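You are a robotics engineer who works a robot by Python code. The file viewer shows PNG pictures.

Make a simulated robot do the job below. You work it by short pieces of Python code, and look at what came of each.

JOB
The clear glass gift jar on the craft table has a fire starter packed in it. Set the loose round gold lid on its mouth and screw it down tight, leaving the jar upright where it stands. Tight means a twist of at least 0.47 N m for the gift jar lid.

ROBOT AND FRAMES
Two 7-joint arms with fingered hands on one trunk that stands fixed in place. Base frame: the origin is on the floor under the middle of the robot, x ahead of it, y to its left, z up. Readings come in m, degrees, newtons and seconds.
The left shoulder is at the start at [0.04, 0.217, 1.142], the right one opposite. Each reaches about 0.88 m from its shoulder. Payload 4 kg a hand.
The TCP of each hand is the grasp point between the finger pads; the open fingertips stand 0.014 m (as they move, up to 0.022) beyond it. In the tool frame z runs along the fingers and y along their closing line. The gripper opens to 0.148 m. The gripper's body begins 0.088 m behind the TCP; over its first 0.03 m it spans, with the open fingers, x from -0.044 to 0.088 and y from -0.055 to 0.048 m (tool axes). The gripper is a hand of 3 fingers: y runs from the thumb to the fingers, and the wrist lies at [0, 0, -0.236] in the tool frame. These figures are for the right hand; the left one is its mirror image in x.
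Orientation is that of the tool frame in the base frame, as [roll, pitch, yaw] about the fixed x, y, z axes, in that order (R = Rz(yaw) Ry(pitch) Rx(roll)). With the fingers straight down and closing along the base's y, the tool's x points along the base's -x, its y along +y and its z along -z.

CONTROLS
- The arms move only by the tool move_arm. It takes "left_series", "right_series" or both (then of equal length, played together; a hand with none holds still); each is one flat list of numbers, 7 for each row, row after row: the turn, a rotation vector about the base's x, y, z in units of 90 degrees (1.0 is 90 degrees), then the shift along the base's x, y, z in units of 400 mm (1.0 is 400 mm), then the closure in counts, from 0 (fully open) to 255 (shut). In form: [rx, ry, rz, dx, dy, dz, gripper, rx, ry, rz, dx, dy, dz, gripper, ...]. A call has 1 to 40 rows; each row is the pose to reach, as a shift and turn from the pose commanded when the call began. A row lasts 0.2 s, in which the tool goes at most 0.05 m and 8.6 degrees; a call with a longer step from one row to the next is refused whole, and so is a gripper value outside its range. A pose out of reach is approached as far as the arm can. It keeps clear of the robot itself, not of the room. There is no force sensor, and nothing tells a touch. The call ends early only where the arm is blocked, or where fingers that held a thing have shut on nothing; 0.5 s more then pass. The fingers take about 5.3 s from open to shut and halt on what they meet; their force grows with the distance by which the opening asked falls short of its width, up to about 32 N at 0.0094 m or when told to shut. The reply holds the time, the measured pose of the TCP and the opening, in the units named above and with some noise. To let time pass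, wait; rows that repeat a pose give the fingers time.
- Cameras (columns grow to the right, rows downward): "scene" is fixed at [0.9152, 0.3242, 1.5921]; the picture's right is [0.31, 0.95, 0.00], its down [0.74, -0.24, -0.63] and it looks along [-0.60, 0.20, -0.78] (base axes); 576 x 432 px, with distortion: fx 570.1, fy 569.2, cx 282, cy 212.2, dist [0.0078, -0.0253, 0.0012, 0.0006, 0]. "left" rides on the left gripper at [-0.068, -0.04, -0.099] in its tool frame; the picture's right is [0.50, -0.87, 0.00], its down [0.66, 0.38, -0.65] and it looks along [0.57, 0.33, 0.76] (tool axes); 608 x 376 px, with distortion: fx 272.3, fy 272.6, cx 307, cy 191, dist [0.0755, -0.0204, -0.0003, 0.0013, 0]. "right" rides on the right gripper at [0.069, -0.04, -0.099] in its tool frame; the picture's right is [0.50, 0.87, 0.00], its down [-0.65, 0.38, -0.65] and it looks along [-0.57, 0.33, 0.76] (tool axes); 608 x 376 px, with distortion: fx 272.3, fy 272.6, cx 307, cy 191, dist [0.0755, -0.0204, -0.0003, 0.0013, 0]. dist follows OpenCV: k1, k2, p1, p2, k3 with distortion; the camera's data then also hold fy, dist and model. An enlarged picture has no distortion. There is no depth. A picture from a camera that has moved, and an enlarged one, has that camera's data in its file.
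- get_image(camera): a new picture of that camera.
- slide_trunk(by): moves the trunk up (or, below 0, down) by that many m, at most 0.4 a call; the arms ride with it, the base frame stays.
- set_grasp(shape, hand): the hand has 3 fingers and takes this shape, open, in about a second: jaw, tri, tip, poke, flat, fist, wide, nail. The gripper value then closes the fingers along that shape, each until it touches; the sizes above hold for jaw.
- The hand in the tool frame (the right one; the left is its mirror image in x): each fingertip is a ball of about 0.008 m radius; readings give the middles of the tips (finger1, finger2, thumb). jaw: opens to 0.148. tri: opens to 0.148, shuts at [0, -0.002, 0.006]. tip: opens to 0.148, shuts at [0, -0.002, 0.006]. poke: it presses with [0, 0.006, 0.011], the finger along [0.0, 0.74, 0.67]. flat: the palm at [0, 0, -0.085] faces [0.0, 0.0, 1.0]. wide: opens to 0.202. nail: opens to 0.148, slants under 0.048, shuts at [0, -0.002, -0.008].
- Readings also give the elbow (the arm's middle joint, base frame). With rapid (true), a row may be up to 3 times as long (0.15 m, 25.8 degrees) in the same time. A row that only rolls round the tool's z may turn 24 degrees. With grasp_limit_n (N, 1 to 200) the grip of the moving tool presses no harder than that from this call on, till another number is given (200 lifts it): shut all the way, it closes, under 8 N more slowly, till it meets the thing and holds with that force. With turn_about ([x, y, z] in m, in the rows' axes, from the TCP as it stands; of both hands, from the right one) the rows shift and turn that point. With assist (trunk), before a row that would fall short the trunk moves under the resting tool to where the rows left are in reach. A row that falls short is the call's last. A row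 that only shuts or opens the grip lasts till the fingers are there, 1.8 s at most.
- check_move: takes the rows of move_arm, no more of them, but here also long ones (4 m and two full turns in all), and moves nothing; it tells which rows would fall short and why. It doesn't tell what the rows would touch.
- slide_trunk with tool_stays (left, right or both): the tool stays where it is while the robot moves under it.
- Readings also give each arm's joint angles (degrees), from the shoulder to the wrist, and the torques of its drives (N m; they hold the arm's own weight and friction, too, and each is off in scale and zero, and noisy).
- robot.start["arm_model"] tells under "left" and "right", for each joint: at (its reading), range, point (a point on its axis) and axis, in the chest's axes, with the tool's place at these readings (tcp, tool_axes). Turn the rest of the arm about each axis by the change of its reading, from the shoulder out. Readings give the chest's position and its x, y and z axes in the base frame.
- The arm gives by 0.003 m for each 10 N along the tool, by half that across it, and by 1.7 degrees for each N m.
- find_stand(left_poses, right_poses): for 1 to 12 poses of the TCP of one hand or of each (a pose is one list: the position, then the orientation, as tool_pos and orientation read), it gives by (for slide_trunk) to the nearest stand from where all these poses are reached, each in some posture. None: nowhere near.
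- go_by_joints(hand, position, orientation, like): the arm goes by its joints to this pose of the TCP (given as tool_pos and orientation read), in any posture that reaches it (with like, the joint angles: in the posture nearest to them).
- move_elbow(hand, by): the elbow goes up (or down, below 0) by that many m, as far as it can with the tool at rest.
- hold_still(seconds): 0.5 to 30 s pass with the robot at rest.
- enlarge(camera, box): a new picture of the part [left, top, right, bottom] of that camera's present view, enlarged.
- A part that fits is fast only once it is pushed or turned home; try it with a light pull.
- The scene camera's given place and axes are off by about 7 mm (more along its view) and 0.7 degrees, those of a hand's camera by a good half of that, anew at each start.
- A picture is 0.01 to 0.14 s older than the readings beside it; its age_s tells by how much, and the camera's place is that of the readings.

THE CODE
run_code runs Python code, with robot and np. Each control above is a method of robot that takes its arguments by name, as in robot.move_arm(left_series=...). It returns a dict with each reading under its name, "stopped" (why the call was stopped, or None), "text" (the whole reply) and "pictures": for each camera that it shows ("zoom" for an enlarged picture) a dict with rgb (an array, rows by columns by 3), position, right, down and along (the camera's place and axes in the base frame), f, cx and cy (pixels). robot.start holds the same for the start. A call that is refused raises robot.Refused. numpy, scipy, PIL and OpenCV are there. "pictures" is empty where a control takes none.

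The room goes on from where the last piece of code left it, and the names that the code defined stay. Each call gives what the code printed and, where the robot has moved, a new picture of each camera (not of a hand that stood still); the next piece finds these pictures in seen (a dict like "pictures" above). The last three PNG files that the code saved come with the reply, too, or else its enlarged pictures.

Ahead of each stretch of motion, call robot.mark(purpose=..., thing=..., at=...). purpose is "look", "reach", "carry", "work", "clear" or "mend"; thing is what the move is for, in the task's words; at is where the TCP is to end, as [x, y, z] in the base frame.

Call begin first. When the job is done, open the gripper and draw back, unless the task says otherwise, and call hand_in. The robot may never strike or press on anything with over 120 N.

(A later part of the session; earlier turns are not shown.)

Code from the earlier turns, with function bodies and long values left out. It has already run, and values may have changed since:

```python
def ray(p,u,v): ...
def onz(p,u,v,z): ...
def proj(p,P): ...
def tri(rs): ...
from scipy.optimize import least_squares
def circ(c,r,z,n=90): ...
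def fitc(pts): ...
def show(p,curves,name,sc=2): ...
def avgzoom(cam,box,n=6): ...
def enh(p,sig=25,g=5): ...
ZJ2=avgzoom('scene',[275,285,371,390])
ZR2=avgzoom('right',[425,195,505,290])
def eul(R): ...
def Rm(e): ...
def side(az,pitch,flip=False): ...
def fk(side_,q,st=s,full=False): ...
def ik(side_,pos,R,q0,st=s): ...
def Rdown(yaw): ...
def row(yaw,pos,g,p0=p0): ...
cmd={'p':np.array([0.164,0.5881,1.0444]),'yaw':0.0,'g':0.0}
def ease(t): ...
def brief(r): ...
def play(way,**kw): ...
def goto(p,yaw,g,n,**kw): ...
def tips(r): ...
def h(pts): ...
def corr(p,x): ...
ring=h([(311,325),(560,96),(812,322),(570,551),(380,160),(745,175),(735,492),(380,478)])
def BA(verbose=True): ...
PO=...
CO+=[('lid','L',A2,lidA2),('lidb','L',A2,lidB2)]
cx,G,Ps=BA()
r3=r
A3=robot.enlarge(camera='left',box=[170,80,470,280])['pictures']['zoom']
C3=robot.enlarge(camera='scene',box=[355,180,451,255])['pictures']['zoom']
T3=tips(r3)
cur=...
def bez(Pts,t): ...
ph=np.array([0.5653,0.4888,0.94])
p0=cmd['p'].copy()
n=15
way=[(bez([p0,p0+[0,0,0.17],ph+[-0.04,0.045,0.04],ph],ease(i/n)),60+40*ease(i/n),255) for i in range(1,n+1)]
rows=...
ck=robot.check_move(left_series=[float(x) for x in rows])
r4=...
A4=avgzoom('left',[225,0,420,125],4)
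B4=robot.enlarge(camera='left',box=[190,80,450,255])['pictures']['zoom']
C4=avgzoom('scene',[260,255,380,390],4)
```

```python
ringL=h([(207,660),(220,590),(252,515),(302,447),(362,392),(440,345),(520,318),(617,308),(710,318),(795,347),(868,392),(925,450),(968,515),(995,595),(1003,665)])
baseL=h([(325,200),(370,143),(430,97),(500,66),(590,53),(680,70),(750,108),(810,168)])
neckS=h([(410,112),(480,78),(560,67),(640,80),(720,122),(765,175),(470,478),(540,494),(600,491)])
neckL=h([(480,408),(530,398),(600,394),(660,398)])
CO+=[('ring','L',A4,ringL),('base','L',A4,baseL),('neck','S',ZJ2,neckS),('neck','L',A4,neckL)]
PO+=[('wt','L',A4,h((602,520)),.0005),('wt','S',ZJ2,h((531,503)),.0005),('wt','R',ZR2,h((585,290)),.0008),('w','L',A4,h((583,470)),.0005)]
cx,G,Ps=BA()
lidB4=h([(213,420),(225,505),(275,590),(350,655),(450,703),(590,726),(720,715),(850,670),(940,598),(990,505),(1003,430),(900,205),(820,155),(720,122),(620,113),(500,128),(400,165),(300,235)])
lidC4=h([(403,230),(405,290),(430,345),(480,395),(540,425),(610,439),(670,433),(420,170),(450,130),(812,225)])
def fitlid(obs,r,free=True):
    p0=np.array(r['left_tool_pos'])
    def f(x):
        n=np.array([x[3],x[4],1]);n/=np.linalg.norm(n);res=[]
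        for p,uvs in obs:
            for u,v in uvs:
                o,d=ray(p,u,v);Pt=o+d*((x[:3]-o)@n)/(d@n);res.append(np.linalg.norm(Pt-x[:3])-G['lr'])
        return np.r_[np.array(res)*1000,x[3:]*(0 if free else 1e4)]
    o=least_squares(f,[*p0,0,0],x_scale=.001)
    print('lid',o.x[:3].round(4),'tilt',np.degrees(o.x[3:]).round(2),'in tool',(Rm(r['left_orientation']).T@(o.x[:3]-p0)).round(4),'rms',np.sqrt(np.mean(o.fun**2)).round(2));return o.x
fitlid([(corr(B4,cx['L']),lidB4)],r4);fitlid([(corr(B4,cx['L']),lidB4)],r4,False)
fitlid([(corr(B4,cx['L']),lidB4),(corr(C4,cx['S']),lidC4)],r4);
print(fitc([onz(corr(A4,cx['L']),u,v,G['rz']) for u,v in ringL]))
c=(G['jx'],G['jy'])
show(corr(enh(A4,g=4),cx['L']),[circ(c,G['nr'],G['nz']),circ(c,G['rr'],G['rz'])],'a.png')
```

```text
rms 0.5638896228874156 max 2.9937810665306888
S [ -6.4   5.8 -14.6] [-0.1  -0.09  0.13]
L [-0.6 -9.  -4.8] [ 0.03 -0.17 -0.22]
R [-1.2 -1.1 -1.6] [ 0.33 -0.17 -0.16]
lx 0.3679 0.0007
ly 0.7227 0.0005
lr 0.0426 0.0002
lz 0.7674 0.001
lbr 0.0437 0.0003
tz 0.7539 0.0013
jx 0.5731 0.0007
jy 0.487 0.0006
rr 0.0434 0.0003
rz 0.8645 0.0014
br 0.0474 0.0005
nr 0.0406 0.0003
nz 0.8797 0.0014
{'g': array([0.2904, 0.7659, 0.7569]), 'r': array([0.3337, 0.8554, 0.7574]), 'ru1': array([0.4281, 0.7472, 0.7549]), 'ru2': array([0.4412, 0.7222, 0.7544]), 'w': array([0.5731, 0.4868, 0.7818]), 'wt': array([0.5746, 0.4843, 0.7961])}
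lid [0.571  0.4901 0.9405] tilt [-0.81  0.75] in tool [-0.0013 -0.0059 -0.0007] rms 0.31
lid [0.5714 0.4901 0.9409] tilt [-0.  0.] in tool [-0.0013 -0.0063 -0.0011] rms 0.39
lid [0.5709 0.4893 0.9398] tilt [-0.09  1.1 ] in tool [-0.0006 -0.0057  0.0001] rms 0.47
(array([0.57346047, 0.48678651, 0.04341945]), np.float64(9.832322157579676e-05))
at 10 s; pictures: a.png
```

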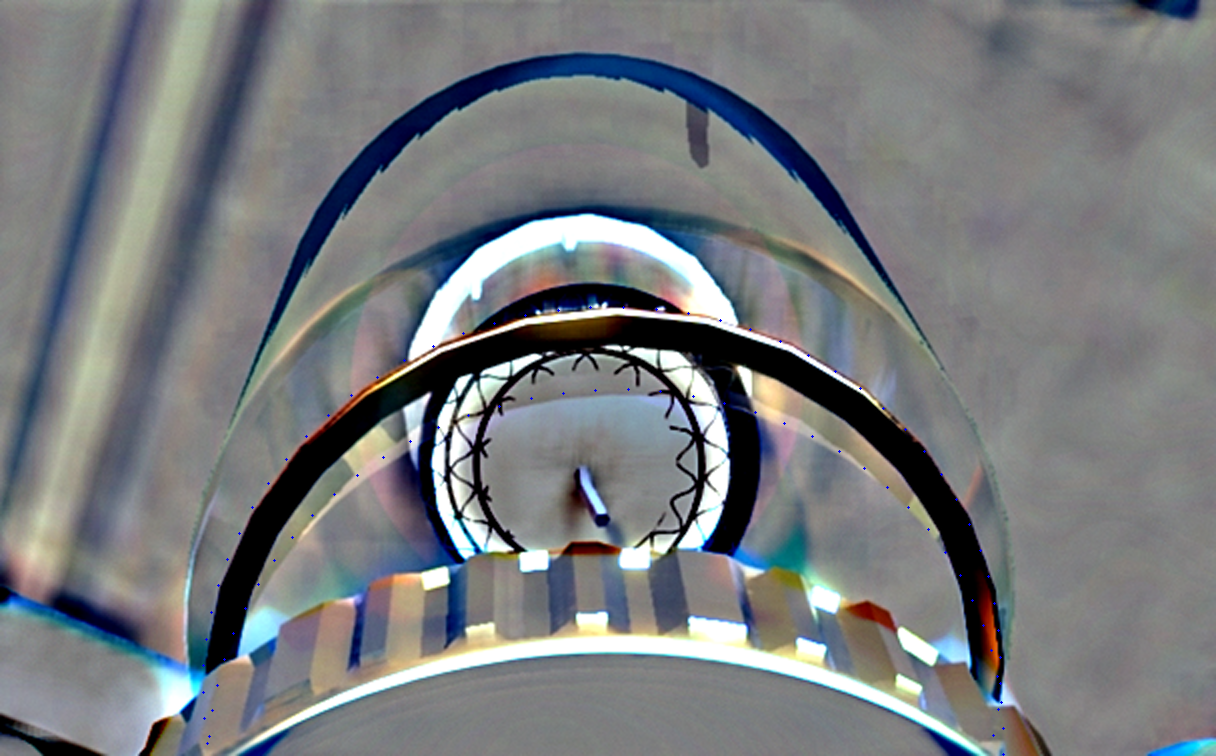

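```python
pj=np.array([0.5677,0.4858,0.898])
robot.mark(purpose='carry',thing='gold lid',at=list(map(float,pj)))
r=goto(pj,100,255,5);brief(r);r5=r
A5=avgzoom('left',[200,20,440,170],3)
B5=robot.enlarge(camera='left',box=[190,80,450,255])['pictures']['zoom']
C5=avgzoom('scene',[270,275,375,390],3)
c=(G['jx'],G['jy'])
show(corr(A5,cx['L']),[circ(c,G['nr'],G['nz']),circ(c,G['rr'],G['rz'])],'a.png');show(corr(C5,cx['S']),[circ(c,G['lr'],0.8985),circ(c,G['rr'],G['rz'])],'b.png')
```

```text
stopped None
clock 11.6
left_tool_pos [0.568, 0.4834, 0.8992]
left_orientation [179.8, -0.3, -80.3]
left_grip_width 0.0789
left_fingertips [[-0.0388, 0.0229, 0.0051], [0.0385, 0.0215, 0.005], [0.0003, -0.0506, 0.0054]]
left_joint angles [96.1, 1.6, 103.1, 61.0, -71.8, -98.0, 158.6]
left_joint torques [19.69, -1.6, -5.16, -1.33, 0.07, 0.02, 0.15]
left_elbow [0.4006, 0.2547, 1.1744]
chest position [0.0068, 0.0014, 1.1417]
at 12 s; pictures: scene, left, a.png, b.png
```

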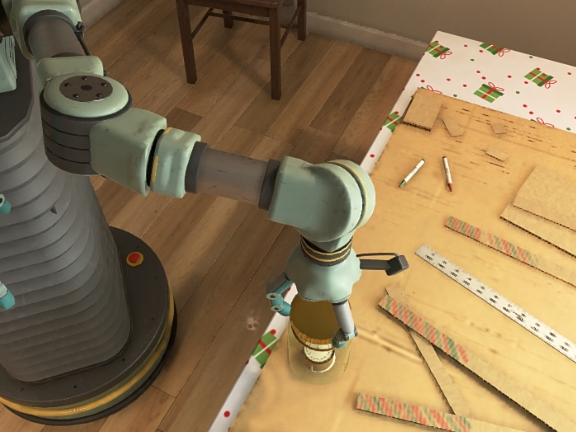

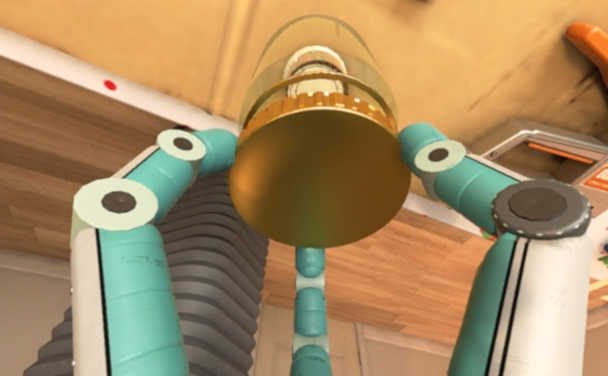

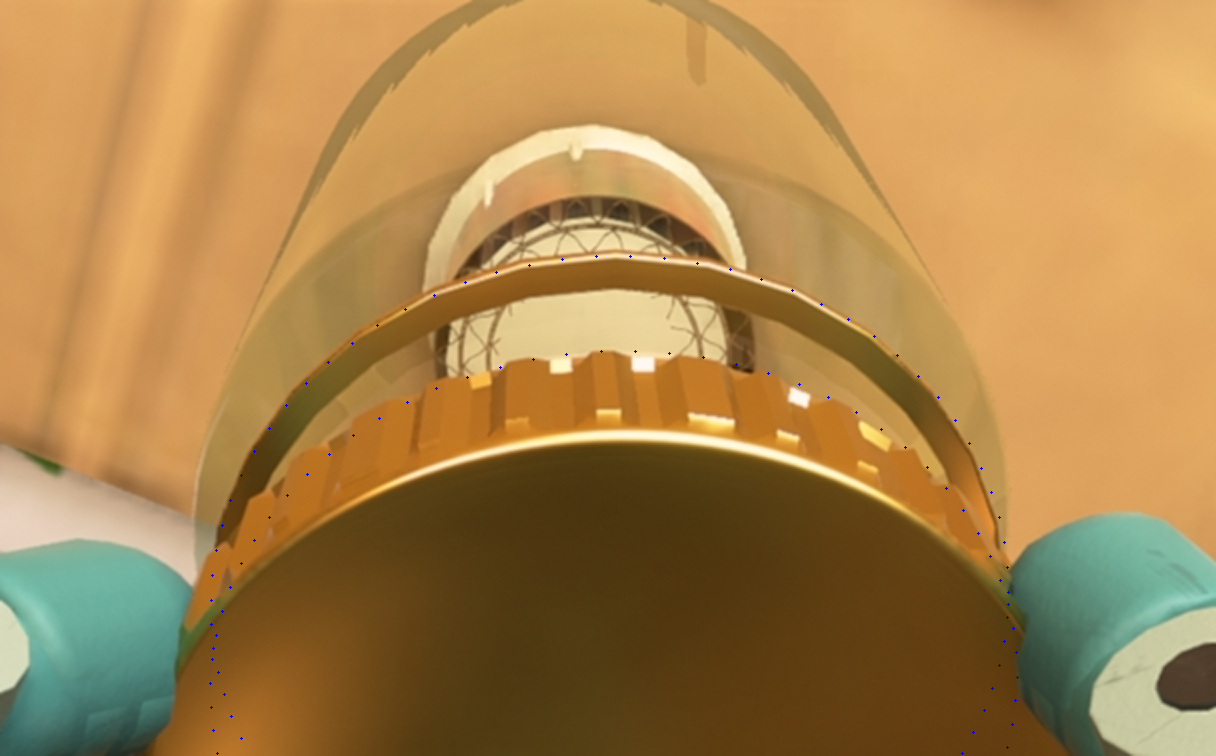

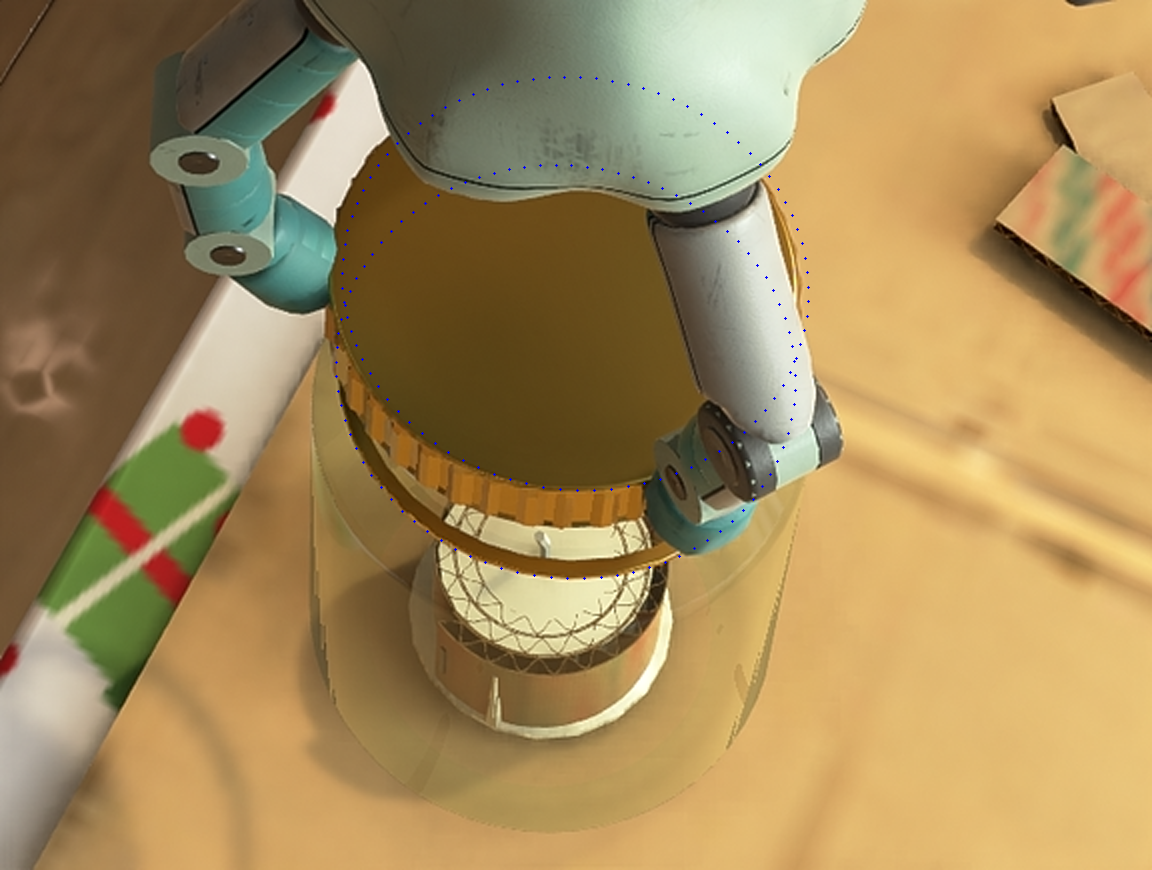

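```python
ringL5=h([(217,530),(240,467),(290,392),(355,335),(425,292),(520,262),(617,251),(710,261),(795,288),(870,331),(930,387),(972,452),(998,525)])
print(fitc([onz(corr(A5,cx['L']),u,v,G['rz']) for u,v in ringL5]))
fitlid([(corr(B5,cx['L']),lidB4)],r5,False)
lidC5=h([(333,265),(338,320),(365,380),(420,438),(490,476),(570,490),(640,483),(353,180),(385,140),(772,188),(797,265)])
fitlid([(corr(B5,cx['L']),lidB4),(corr(C5,cx['S']),lidC5)],r5)
fitlid([(corr(B5,cx['L']),lidB4),(corr(C5,cx['S']),lidC5)],r5,False)
for rr,p in((r4,A4),(r5,A5)): print(rr['left_tool_pos'],p['position']-Rm(rr['left_orientation'])@[-0.068,-0.04,-0.099],fk('left',rr['left_joint angles'],rr)[0])
print(np.abs(B5['rgb'].astype(float)-B4['rgb'])[100:350,150:450].mean())
```

```text
(array([0.57305184, 0.4876282 , 0.04329214]), np.float64(0.00011277306923115904))
lid [0.5725 0.4868 0.8988] tilt [-0.  0.] in tool [-0.0026 -0.005   0.0004] rms 0.39
lid [0.5721 0.4859 0.8975] tilt [0.22 1.03] in tool [-0.0018 -0.0045  0.0016] rms 0.48
lid [0.5722 0.4859 0.898 ] tilt [0. 0.] in tool [-0.0018 -0.0046  0.0011] rms 0.54
[0.5654, 0.4878, 0.9399] [0.56520558 0.48871595 0.94169763] [0.56270545 0.48496441 0.944637  ]
[0.568, 0.4834, 0.8992] [0.5659758  0.4853651  0.89969763] [0.56446342 0.48122697 0.90344812]
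6.279346666666667
at 12 s; pictures: none, as the robot has not moved
```

```python
pj=np.array([0.5685,0.4869,0.887])
robot.mark(purpose='carry',thing='gold lid',at=list(map(float,pj)))
r=play([([0.5685,0.4869,z],100,255) for z in (0.8965,0.893,0.8895,0.887)]);brief(r);r6=r
def look(lz):
    a=robot.enlarge(camera='left',box=[170,40,470,260])['pictures']['zoom']
    b=robot.enlarge(camera='scene',box=[270,275,375,390])['pictures']['zoom']
    c=(G['jx'],G['jy'])
    show(corr(a,cx['L']),[circ(c,G['lr'],lz),circ(c,G['rr'],G['rz'])],'a.png');show(corr(b,cx['S']),[circ(c,G['lr'],lz),circ(c,G['br'],G['tz'])],'b.png')
    return a,b
A6,C6=look(0.8875)
```

```text
stopped None
clock 12.8
left_tool_pos [0.5686, 0.4849, 0.8949]
left_orientation [-179.3, -0.1, -80.3]
left_grip_width 0.0794
left_fingertips [[-0.0388, 0.0229, 0.0051], [0.0385, 0.0215, 0.005], [0.0003, -0.0506, 0.0054]]
left_joint angles [95.4, 1.8, 103.0, 61.0, -71.0, -96.8, 157.7]
left_joint torques [13.55, -2.05, -2.86, -0.41, -0.31, -0.37, 0.17]
left_elbow [0.4015, 0.2558, 1.1689]
chest position [0.0041, 0.0004, 1.1429]
at 13 s; pictures: scene, left, a.png, b.png
```

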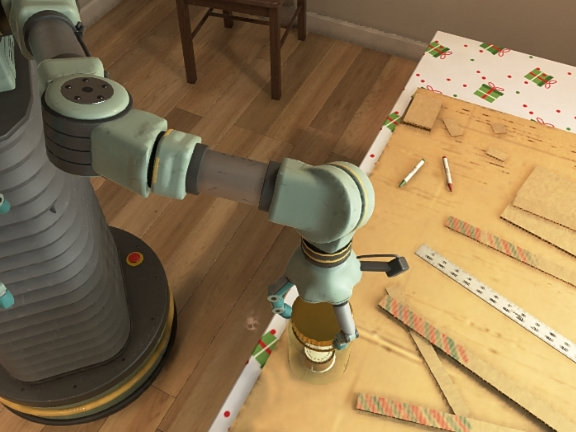

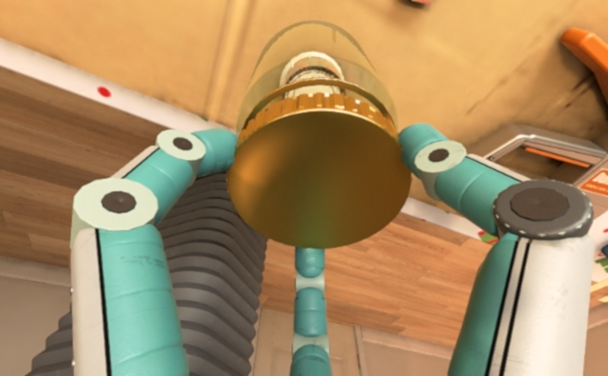

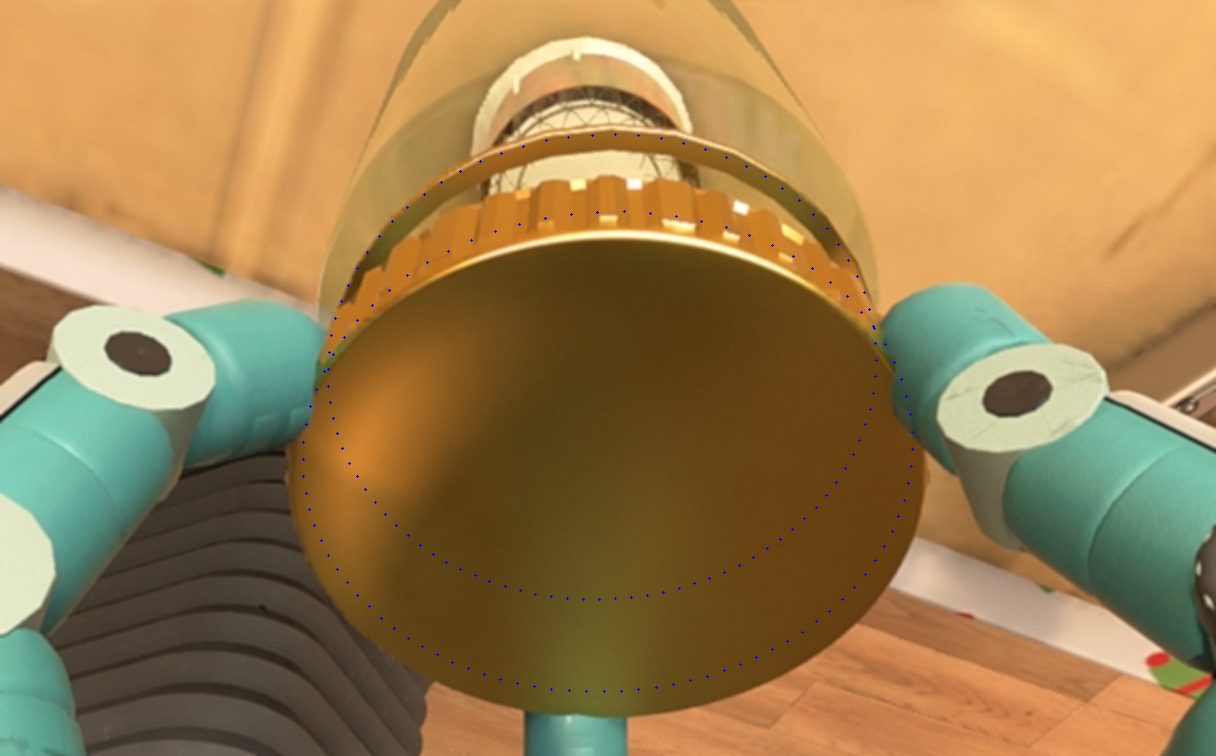

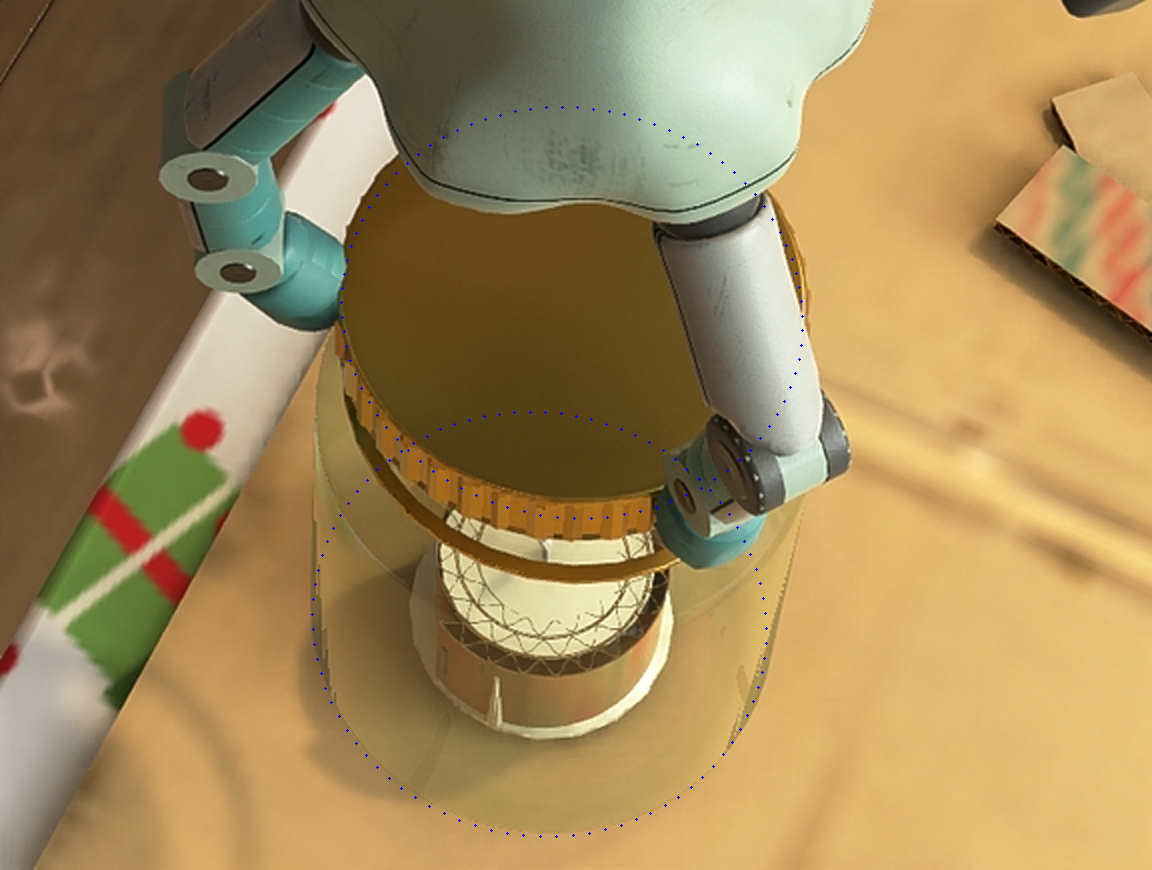

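```python
from scipy.ndimage import map_coordinates,gaussian_filter
def c3(x,r,angs):
    n=np.array([x[3],x[4],1.]);n/=np.linalg.norm(n);e1=np.cross([0,1,0],n);e1/=np.linalg.norm(e1);e2=np.cross(n,e1)
    a=np.radians(angs);return x[:3]+r*(np.outer(np.cos(a),e1)+np.outer(np.sin(a),e2))
A6b=avgzoom('left',[200,20,440,170],3)
B6=avgzoom('left',[190,80,450,255],3)
C6b=avgzoom('scene',[275,275,371,355],3)
show(A6b,[],'a.png');show(B6,[],'b.png');show(C6b,[],'c.png')
```

```text
at 13 s; pictures: a.png, b.png, c.png
```

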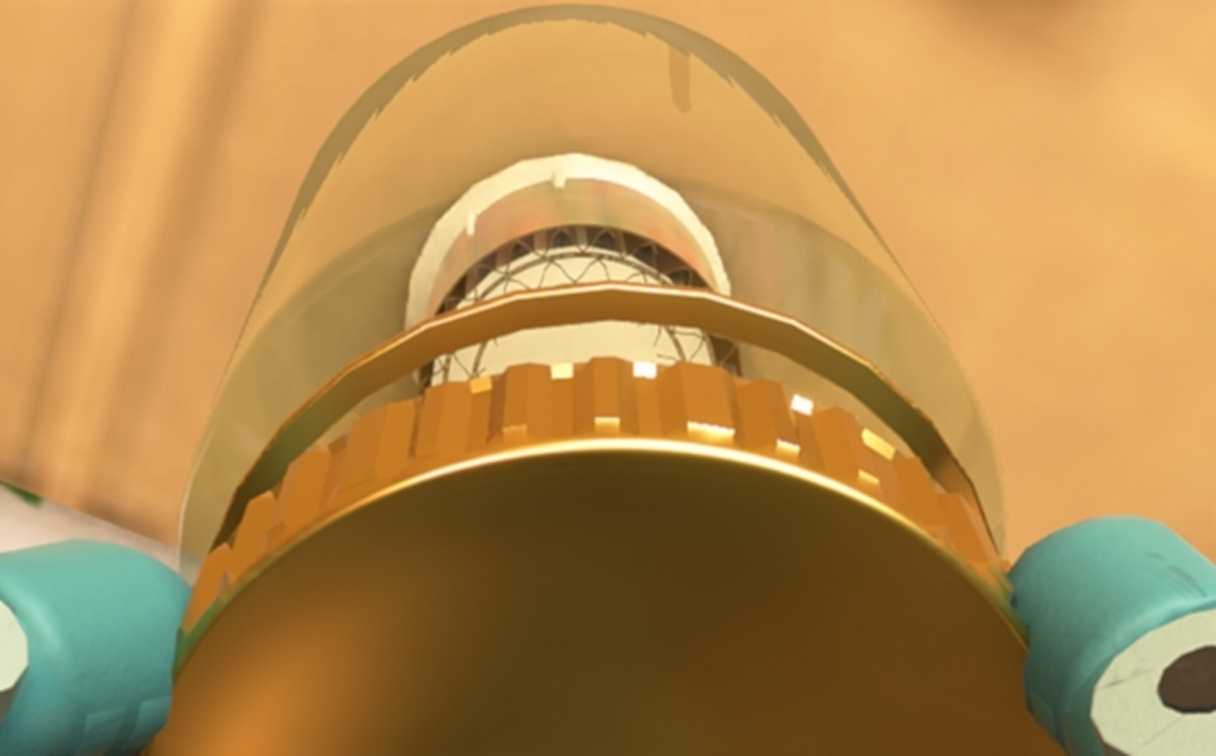

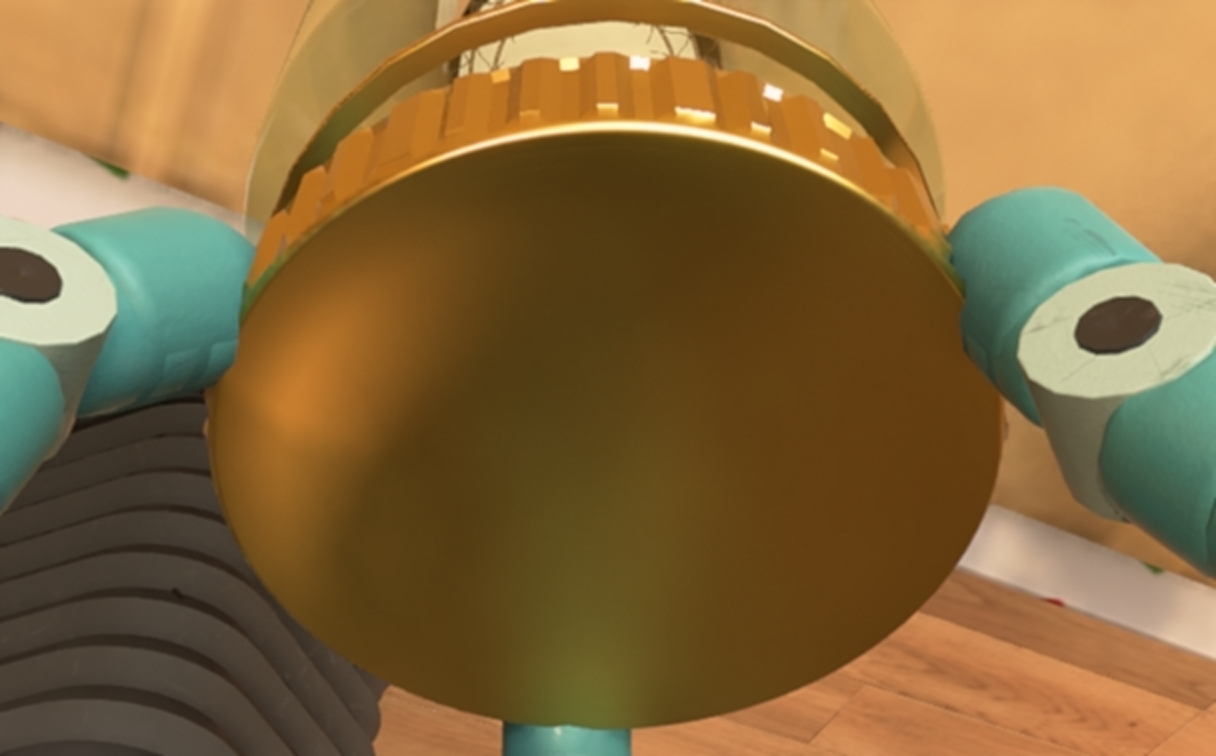

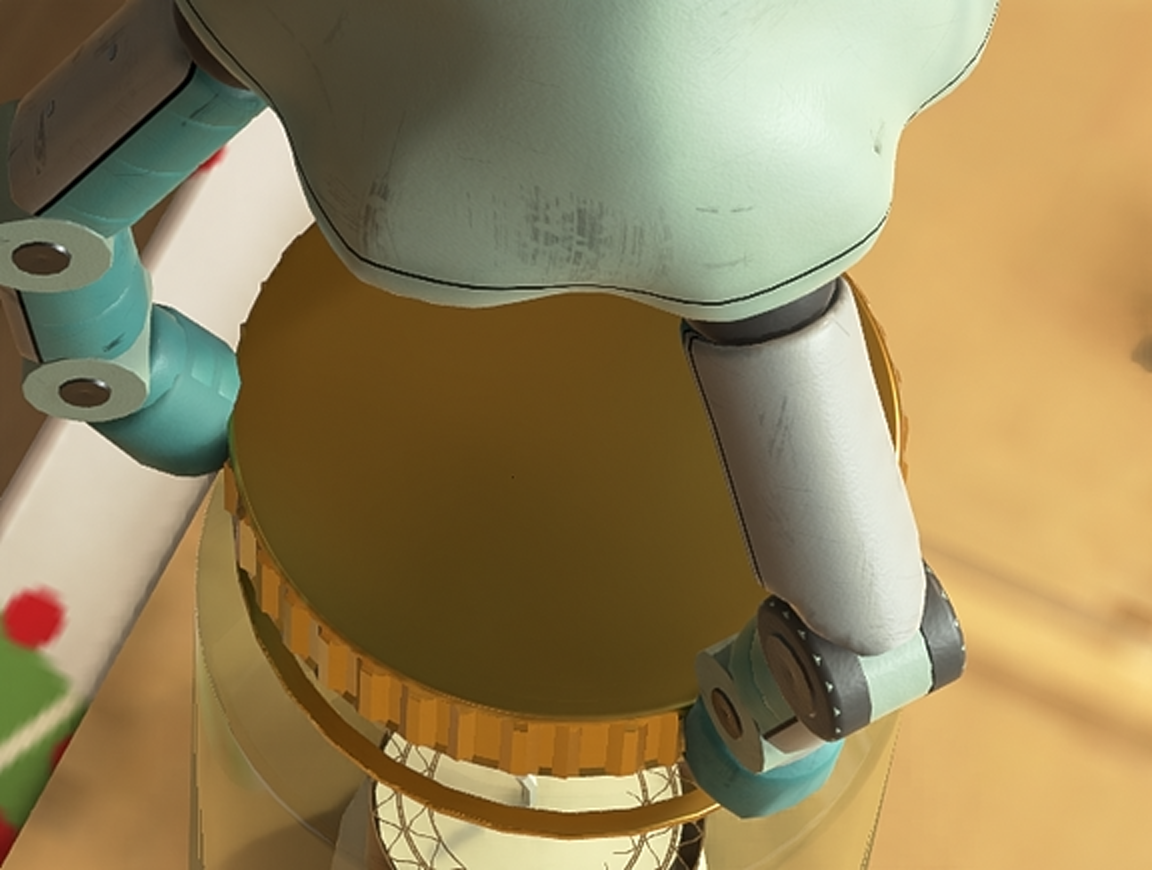

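```python
ringL6=h([(212,545),(232,497),(282,425),(345,367),(420,323),(515,293),(612,282),(705,291),(795,318),(865,360),(925,415),(968,478)])
lidB6=h([(208,420),(222,505),(272,590),(347,655),(450,705),(590,727),(720,716),(850,671),(940,599),(990,505),(1003,430),(900,211),(820,163),(720,131),(620,121),(500,134),(400,170),(300,237)])
lidC6=h([(229,440),(245,520),(290,595),(360,660),(450,703),(570,721),(680,708),(262,290),(305,235),(870,315),(899,410)])
ringC6=h([(245,610),(300,705),(370,772),(460,818),(570,837),(680,823)])
print('ring L',fitc([onz(corr(A6b,cx['L']),u,v,G['rz']) for u,v in ringL6]))
print('ring S',fitc([onz(corr(C6b,cx['S']),u,v,G['rz']) for u,v in ringC6]))
def fitfix(pts,R_):
    pts=np.array(pts)[:,:2];return least_squares(lambda q:np.linalg.norm(pts-q,axis=1)-R_,[G['jx'],G['jy']]).x.round(4)
print(fitfix([onz(corr(A6b,cx['L']),u,v,G['rz']) for u,v in ringL6],G['rr']),fitfix([onz(corr(C6b,cx['S']),u,v,G['rz']) for u,v in ringC6],G['rr']))
fitlid([(corr(B6,cx['L']),lidB6)],r6);fitlid([(corr(B6,cx['L']),lidB6)],r6,False)
fitlid([(corr(B6,cx['L']),lidB6),(corr(C6b,cx['S']),lidC6)],r6)
print(fitfix([onz(corr(C6b,cx['S']),u,v,0.895) for u,v in lidC6],G['lr']))
def wrench(r,rref):
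    p,R,pts,axs=fk('left',r['left_joint angles'],r,True)
    J=np.array([np.r_[np.cross(a,p-o),a] for o,a in zip(pts,axs)])
    dt=np.array(r['left_joint torques'])-np.array(rref['left_joint torques'])
    W=1/np.array([.6,.6,.3,.3,.08,.08,.03])
    w=np.linalg.lstsq(J*W[:,None],-dt*W,rcond=None)[0];return w.round(2)
print(wrench(r6,r5))
```

```text
ring L (array([0.57410523, 0.48846174, 0.04296138]), np.float64(0.0001539340106521403))
ring S (array([0.57379268, 0.4884149 , 0.04402125]), np.float64(0.00022121231711110662))
[0.574  0.4879] [0.5742 0.4879]
lid [0.5732 0.4881 0.8945] tilt [-2.18 -0.13] in tool [-0.0024 -0.0051  0.0004] rms 0.29
lid [0.5738 0.4876 0.8939] tilt [-0. -0.] in tool [-0.0018 -0.0056  0.001 ] rms 0.55
lid [0.5733 0.4868 0.8931] tilt [-0.97  0.41] in tool [-0.0011 -0.0049  0.0019] rms 0.55
[0.5741 0.4861]
[ 2.58  2.48  9.81 -0.54  0.15 -0.03]
at 13 s; pictures: none, as the robot has not moved
```

```python
robot.mark(purpose='carry',thing='gold lid',at=[0.569,0.4878,0.895])
r=play([([0.5685,0.4869,0.892],100,255),([0.5687,0.4873,0.895],100,255),([0.569,0.4878,0.895],100,255)]);brief(r);r7=r
A7=avgzoom('left',[200,20,440,170],3)
B7=avgzoom('left',[190,80,450,255],3)
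C7=avgzoom('scene',[275,275,371,355],3)
show(A7,[],'a.png');show(B7,[],'b.png');show(C7,[],'c.png')
```

```text
stopped None
clock 13.9
left_tool_pos [0.5687, 0.4864, 0.8968]
left_orientation [179.6, -0.2, -80.2]
left_grip_width 0.0794
left_fingertips [[-0.0388, 0.0229, 0.0051], [0.0385, 0.0215, 0.005], [0.0003, -0.0506, 0.0054]]
left_joint angles [95.7, 2.2, 103.0, 60.1, -71.7, -97.9, 158.9]
left_joint torques [19.95, -1.63, -5.03, -1.64, -0.1, -0.14, 0.22]
left_elbow [0.4024, 0.2599, 1.1736]
chest position [0.0068, 0.0017, 1.1409]
at 14 s; pictures: scene, a.png, b.png, c.png
```

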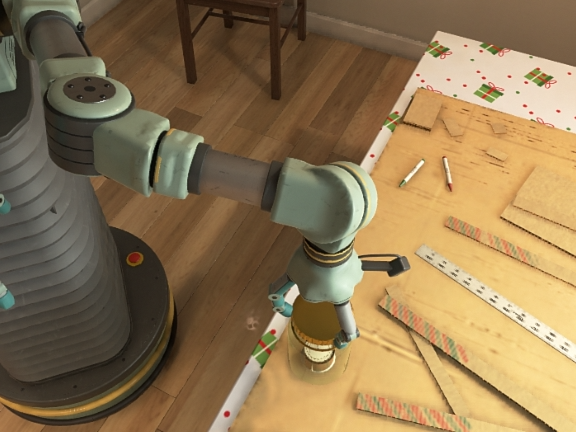

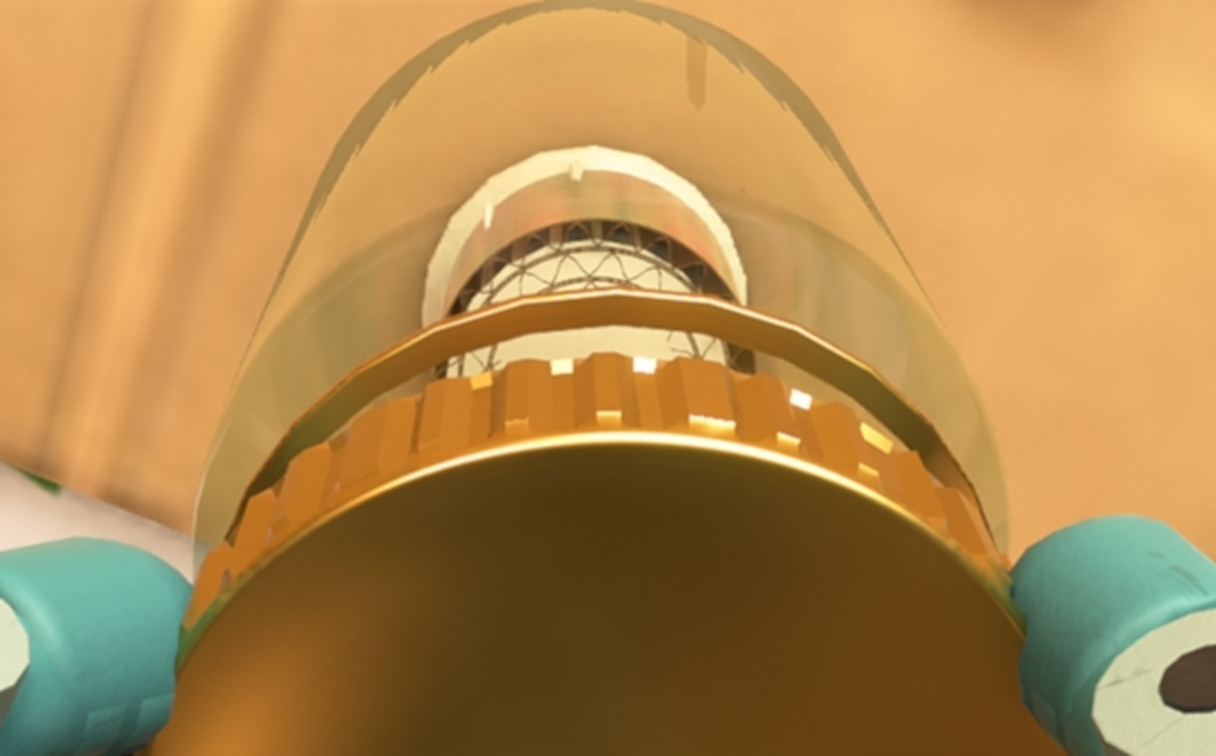

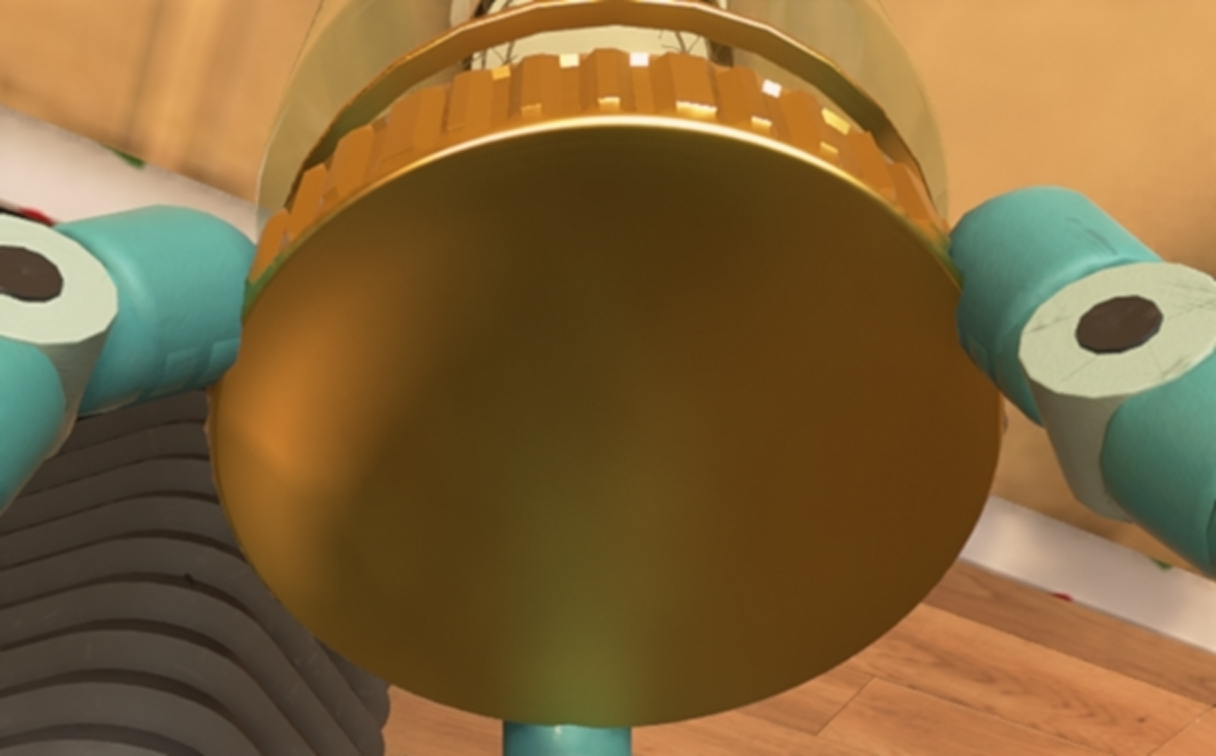

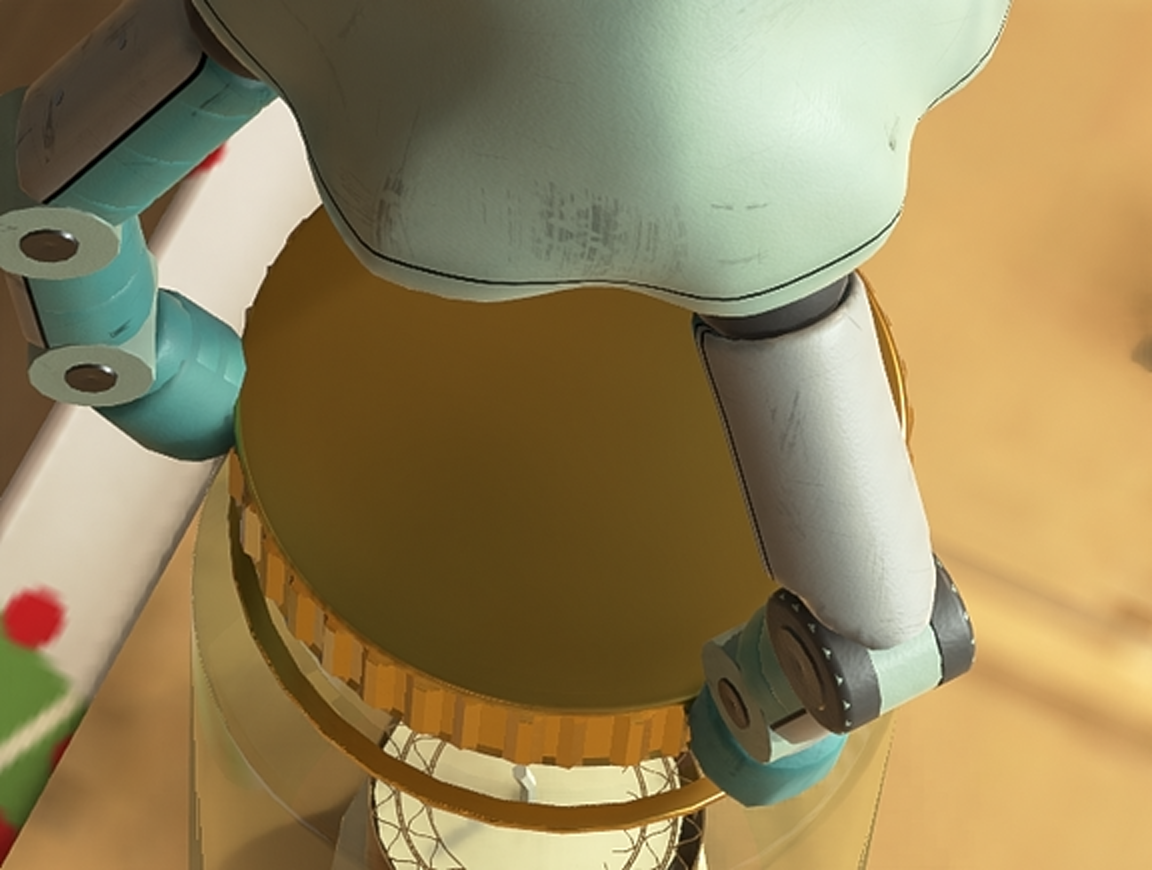

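```python
ringL7=h([(240,502),(289,430),(352,373),(425,329),(520,300),(618,288),(712,297),(800,324),(872,367),(932,422),(973,485)])
lidB7=lidB4+[0,0.3]
lidC7=h([(235,425),(251,505),(296,581),(366,647),(456,691),(575,711),(686,699),(268,275),(312,215),(876,302),(906,398)])
def rel(pL,ringL_,pB,lidB_,pS,lidC_,ringS=None):
    def f(x):
        c=cx['L']+np.r_[x[5:8],0,0,0];res=[]
        jc=np.array([G['jx'],G['jy']]) if ringS is None else fitfix([onz(corr(pS,cx['S']),u,v,G['rz']) for u,v in ringS],G['rr'])
        for u,v in ringL_: res.append(np.linalg.norm(onz(corr(pL,c),u,v,G['rz'])[:2]-jc)-G['rr'])
        n=np.array([x[3],x[4],1]);n/=np.linalg.norm(n)
        for p,uvs in((corr(pB,c),lidB_),(corr(pS,cx['S']),lidC_)):
            for u,v in uvs:
                o,d=ray(p,u,v);Pt=o+d*((x[:3]-o)@n)/(d@n);res.append(np.linalg.norm(Pt-x[:3])-x[8])
        return np.r_[np.array(res)/.0002,x[5:8]/.001,x[3:5]/.01]
    o=least_squares(f,[G['jx'],G['jy'],.895,0,0,0,0,0,.0425],x_scale=.001)
    print('lid-jar mm',((o.x[:2]-[G['jx'],G['jy']])*1000).round(2),'z',o.x[2].round(4),'tilt',np.degrees(o.x[3:5]).round(2),'cam',(o.x[5:8]*1000).round(1),'r',o.x[8].round(4),np.sqrt(np.mean(o.fun**2)))
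rel(A7,ringL7,B7,lidB7,C7,lidC7)
rel(A6b,ringL6,B6,lidB6,C6b,lidC6,ringC6)
rel(A5,ringL5,B5,lidB4,C5,lidC5)
print(fitc([onz(corr(ZJ2,cx['S']),u,v,G['rz']) for u,v in ring]))
```

```text
lid-jar mm [-0.51  0.6 ] z 0.8949 tilt [-0.78  0.61] cam [0.6 0.7 1.4] r 0.0431 1.2362841222275236
lid-jar mm [-0.1  -0.28] z 0.8926 tilt [-2.1  -0.07] cam [ 0.2 -0.2  0.4] r 0.0432 1.2976757872419427
lid-jar mm [-0.97 -1.38] z 0.8981 tilt [-0.42  0.58] cam [ 0.3  0.5 -0.4] r 0.043 1.3003458684576552
(array([0.57308172, 0.48715787, 0.04349765]), np.float64(0.0004097053631281211))
at 14 s; pictures: none, as the robot has not moved
```

```python
robot.mark(purpose='carry',thing='gold lid',at=[0.5695,0.4875,0.887])
r=play([([0.5695,0.4875,z],100,255) for z in (0.8945,0.8925,0.890,0.887)]);brief(r);r8=r
A8=avgzoom('left',[200,20,440,170],3)
B8=avgzoom('left',[190,80,450,255],3)
C8=avgzoom('scene',[275,275,371,355],3)
show(A8,[],'a.png');show(C8,[],'c.png')
```

```text
stopped None
clock 15.2
left_tool_pos [0.5697, 0.4856, 0.89]
left_orientation [179.6, -0.2, -80.2]
left_grip_width 0.0793
left_fingertips [[-0.0386, 0.0217, 0.0048], [0.0385, 0.0215, 0.005], [0.0003, -0.0506, 0.0054]]
left_joint angles [94.9, 2.1, 103.2, 60.0, -71.3, -97.3, 158.6]
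left_joint torques [19.73, -2.47, -5.01, -1.02, 0.05, 0.01, 0.13]
left_elbow [0.4045, 0.2563, 1.1656]
chest position [0.0069, 0.0019, 1.1409]
at 15 s; pictures: scene, left, a.png, c.png
```

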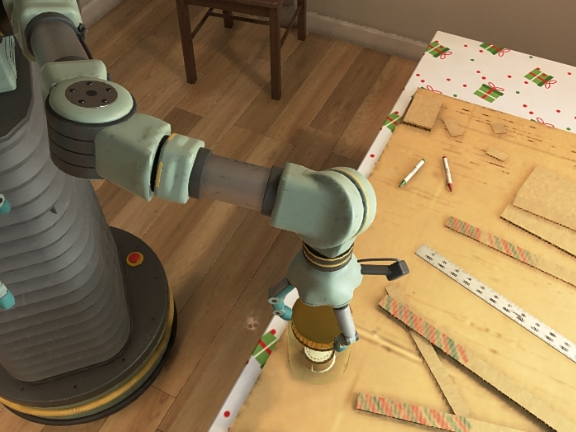

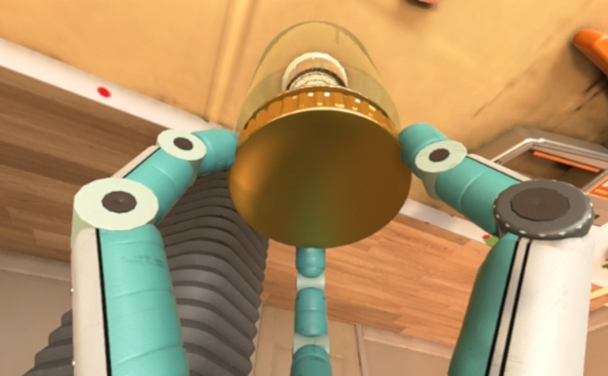

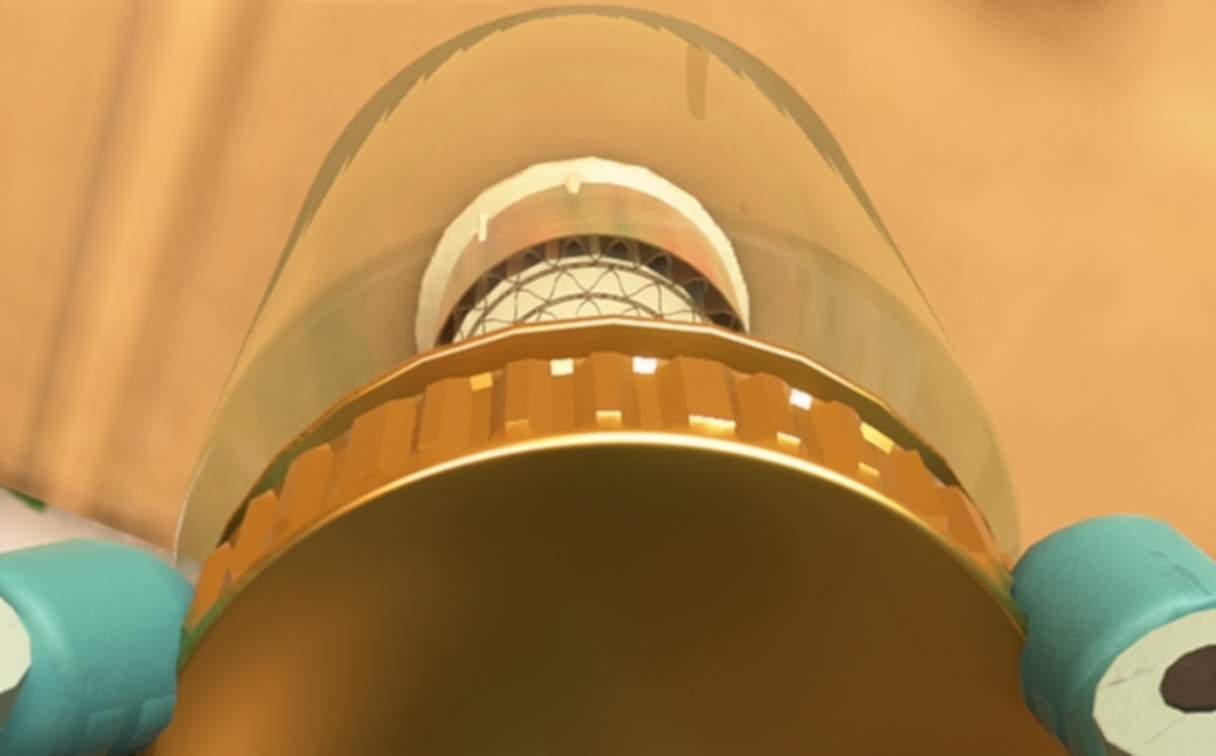

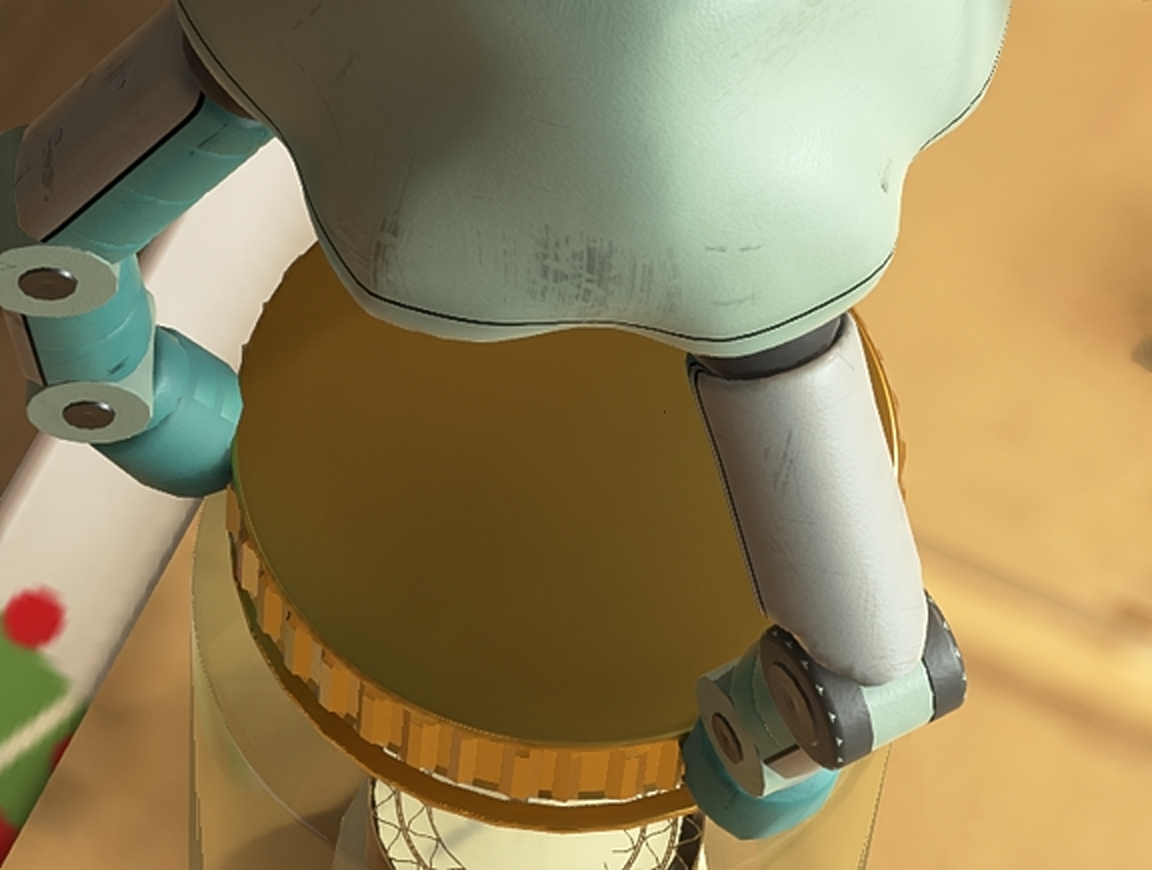

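```python
robot.mark(purpose='carry',thing='gold lid',at=[0.5695,0.4875,0.881])
r=play([([0.5695,0.4875,z],100,255) for z in (0.885,0.8825,0.8805)]);brief(r);r9=r
def pics():
    a=robot.enlarge(camera='left',box=[170,20,470,255])['pictures']['zoom']
    b=robot.enlarge(camera='scene',box=[270,280,375,390])['pictures']['zoom']
    show(a,[],'a.png');show(corr(b,cx['S']),[circ((G['jx'],G['jy']),G['br'],G['tz'])[::3]],'b.png');return a,b
A9,C9=pics();print(wrench(r9,r8))
```

```text
stopped None
clock 16.2
left_tool_pos [0.5677, 0.4854, 0.8866]
left_orientation [-180.0, -0.1, -80.3]
left_grip_width 0.0793
left_fingertips [[-0.0385, 0.023, 0.005], [0.0385, 0.0215, 0.005], [0.0003, -0.0506, 0.0054]]
left_joint angles [94.6, 2.2, 103.1, 59.8, -71.1, -96.9, 158.6]
left_joint torques [15.21, -1.38, -3.14, -1.38, 0.21, 0.47, 0.18]
left_elbow [0.4026, 0.2598, 1.1643]
chest position [0.0055, 0.0005, 1.141]
[-7.28 -5.41  9.54  0.92 -1.33 -0.05]
at 16 s; pictures: scene, a.png, b.png
```

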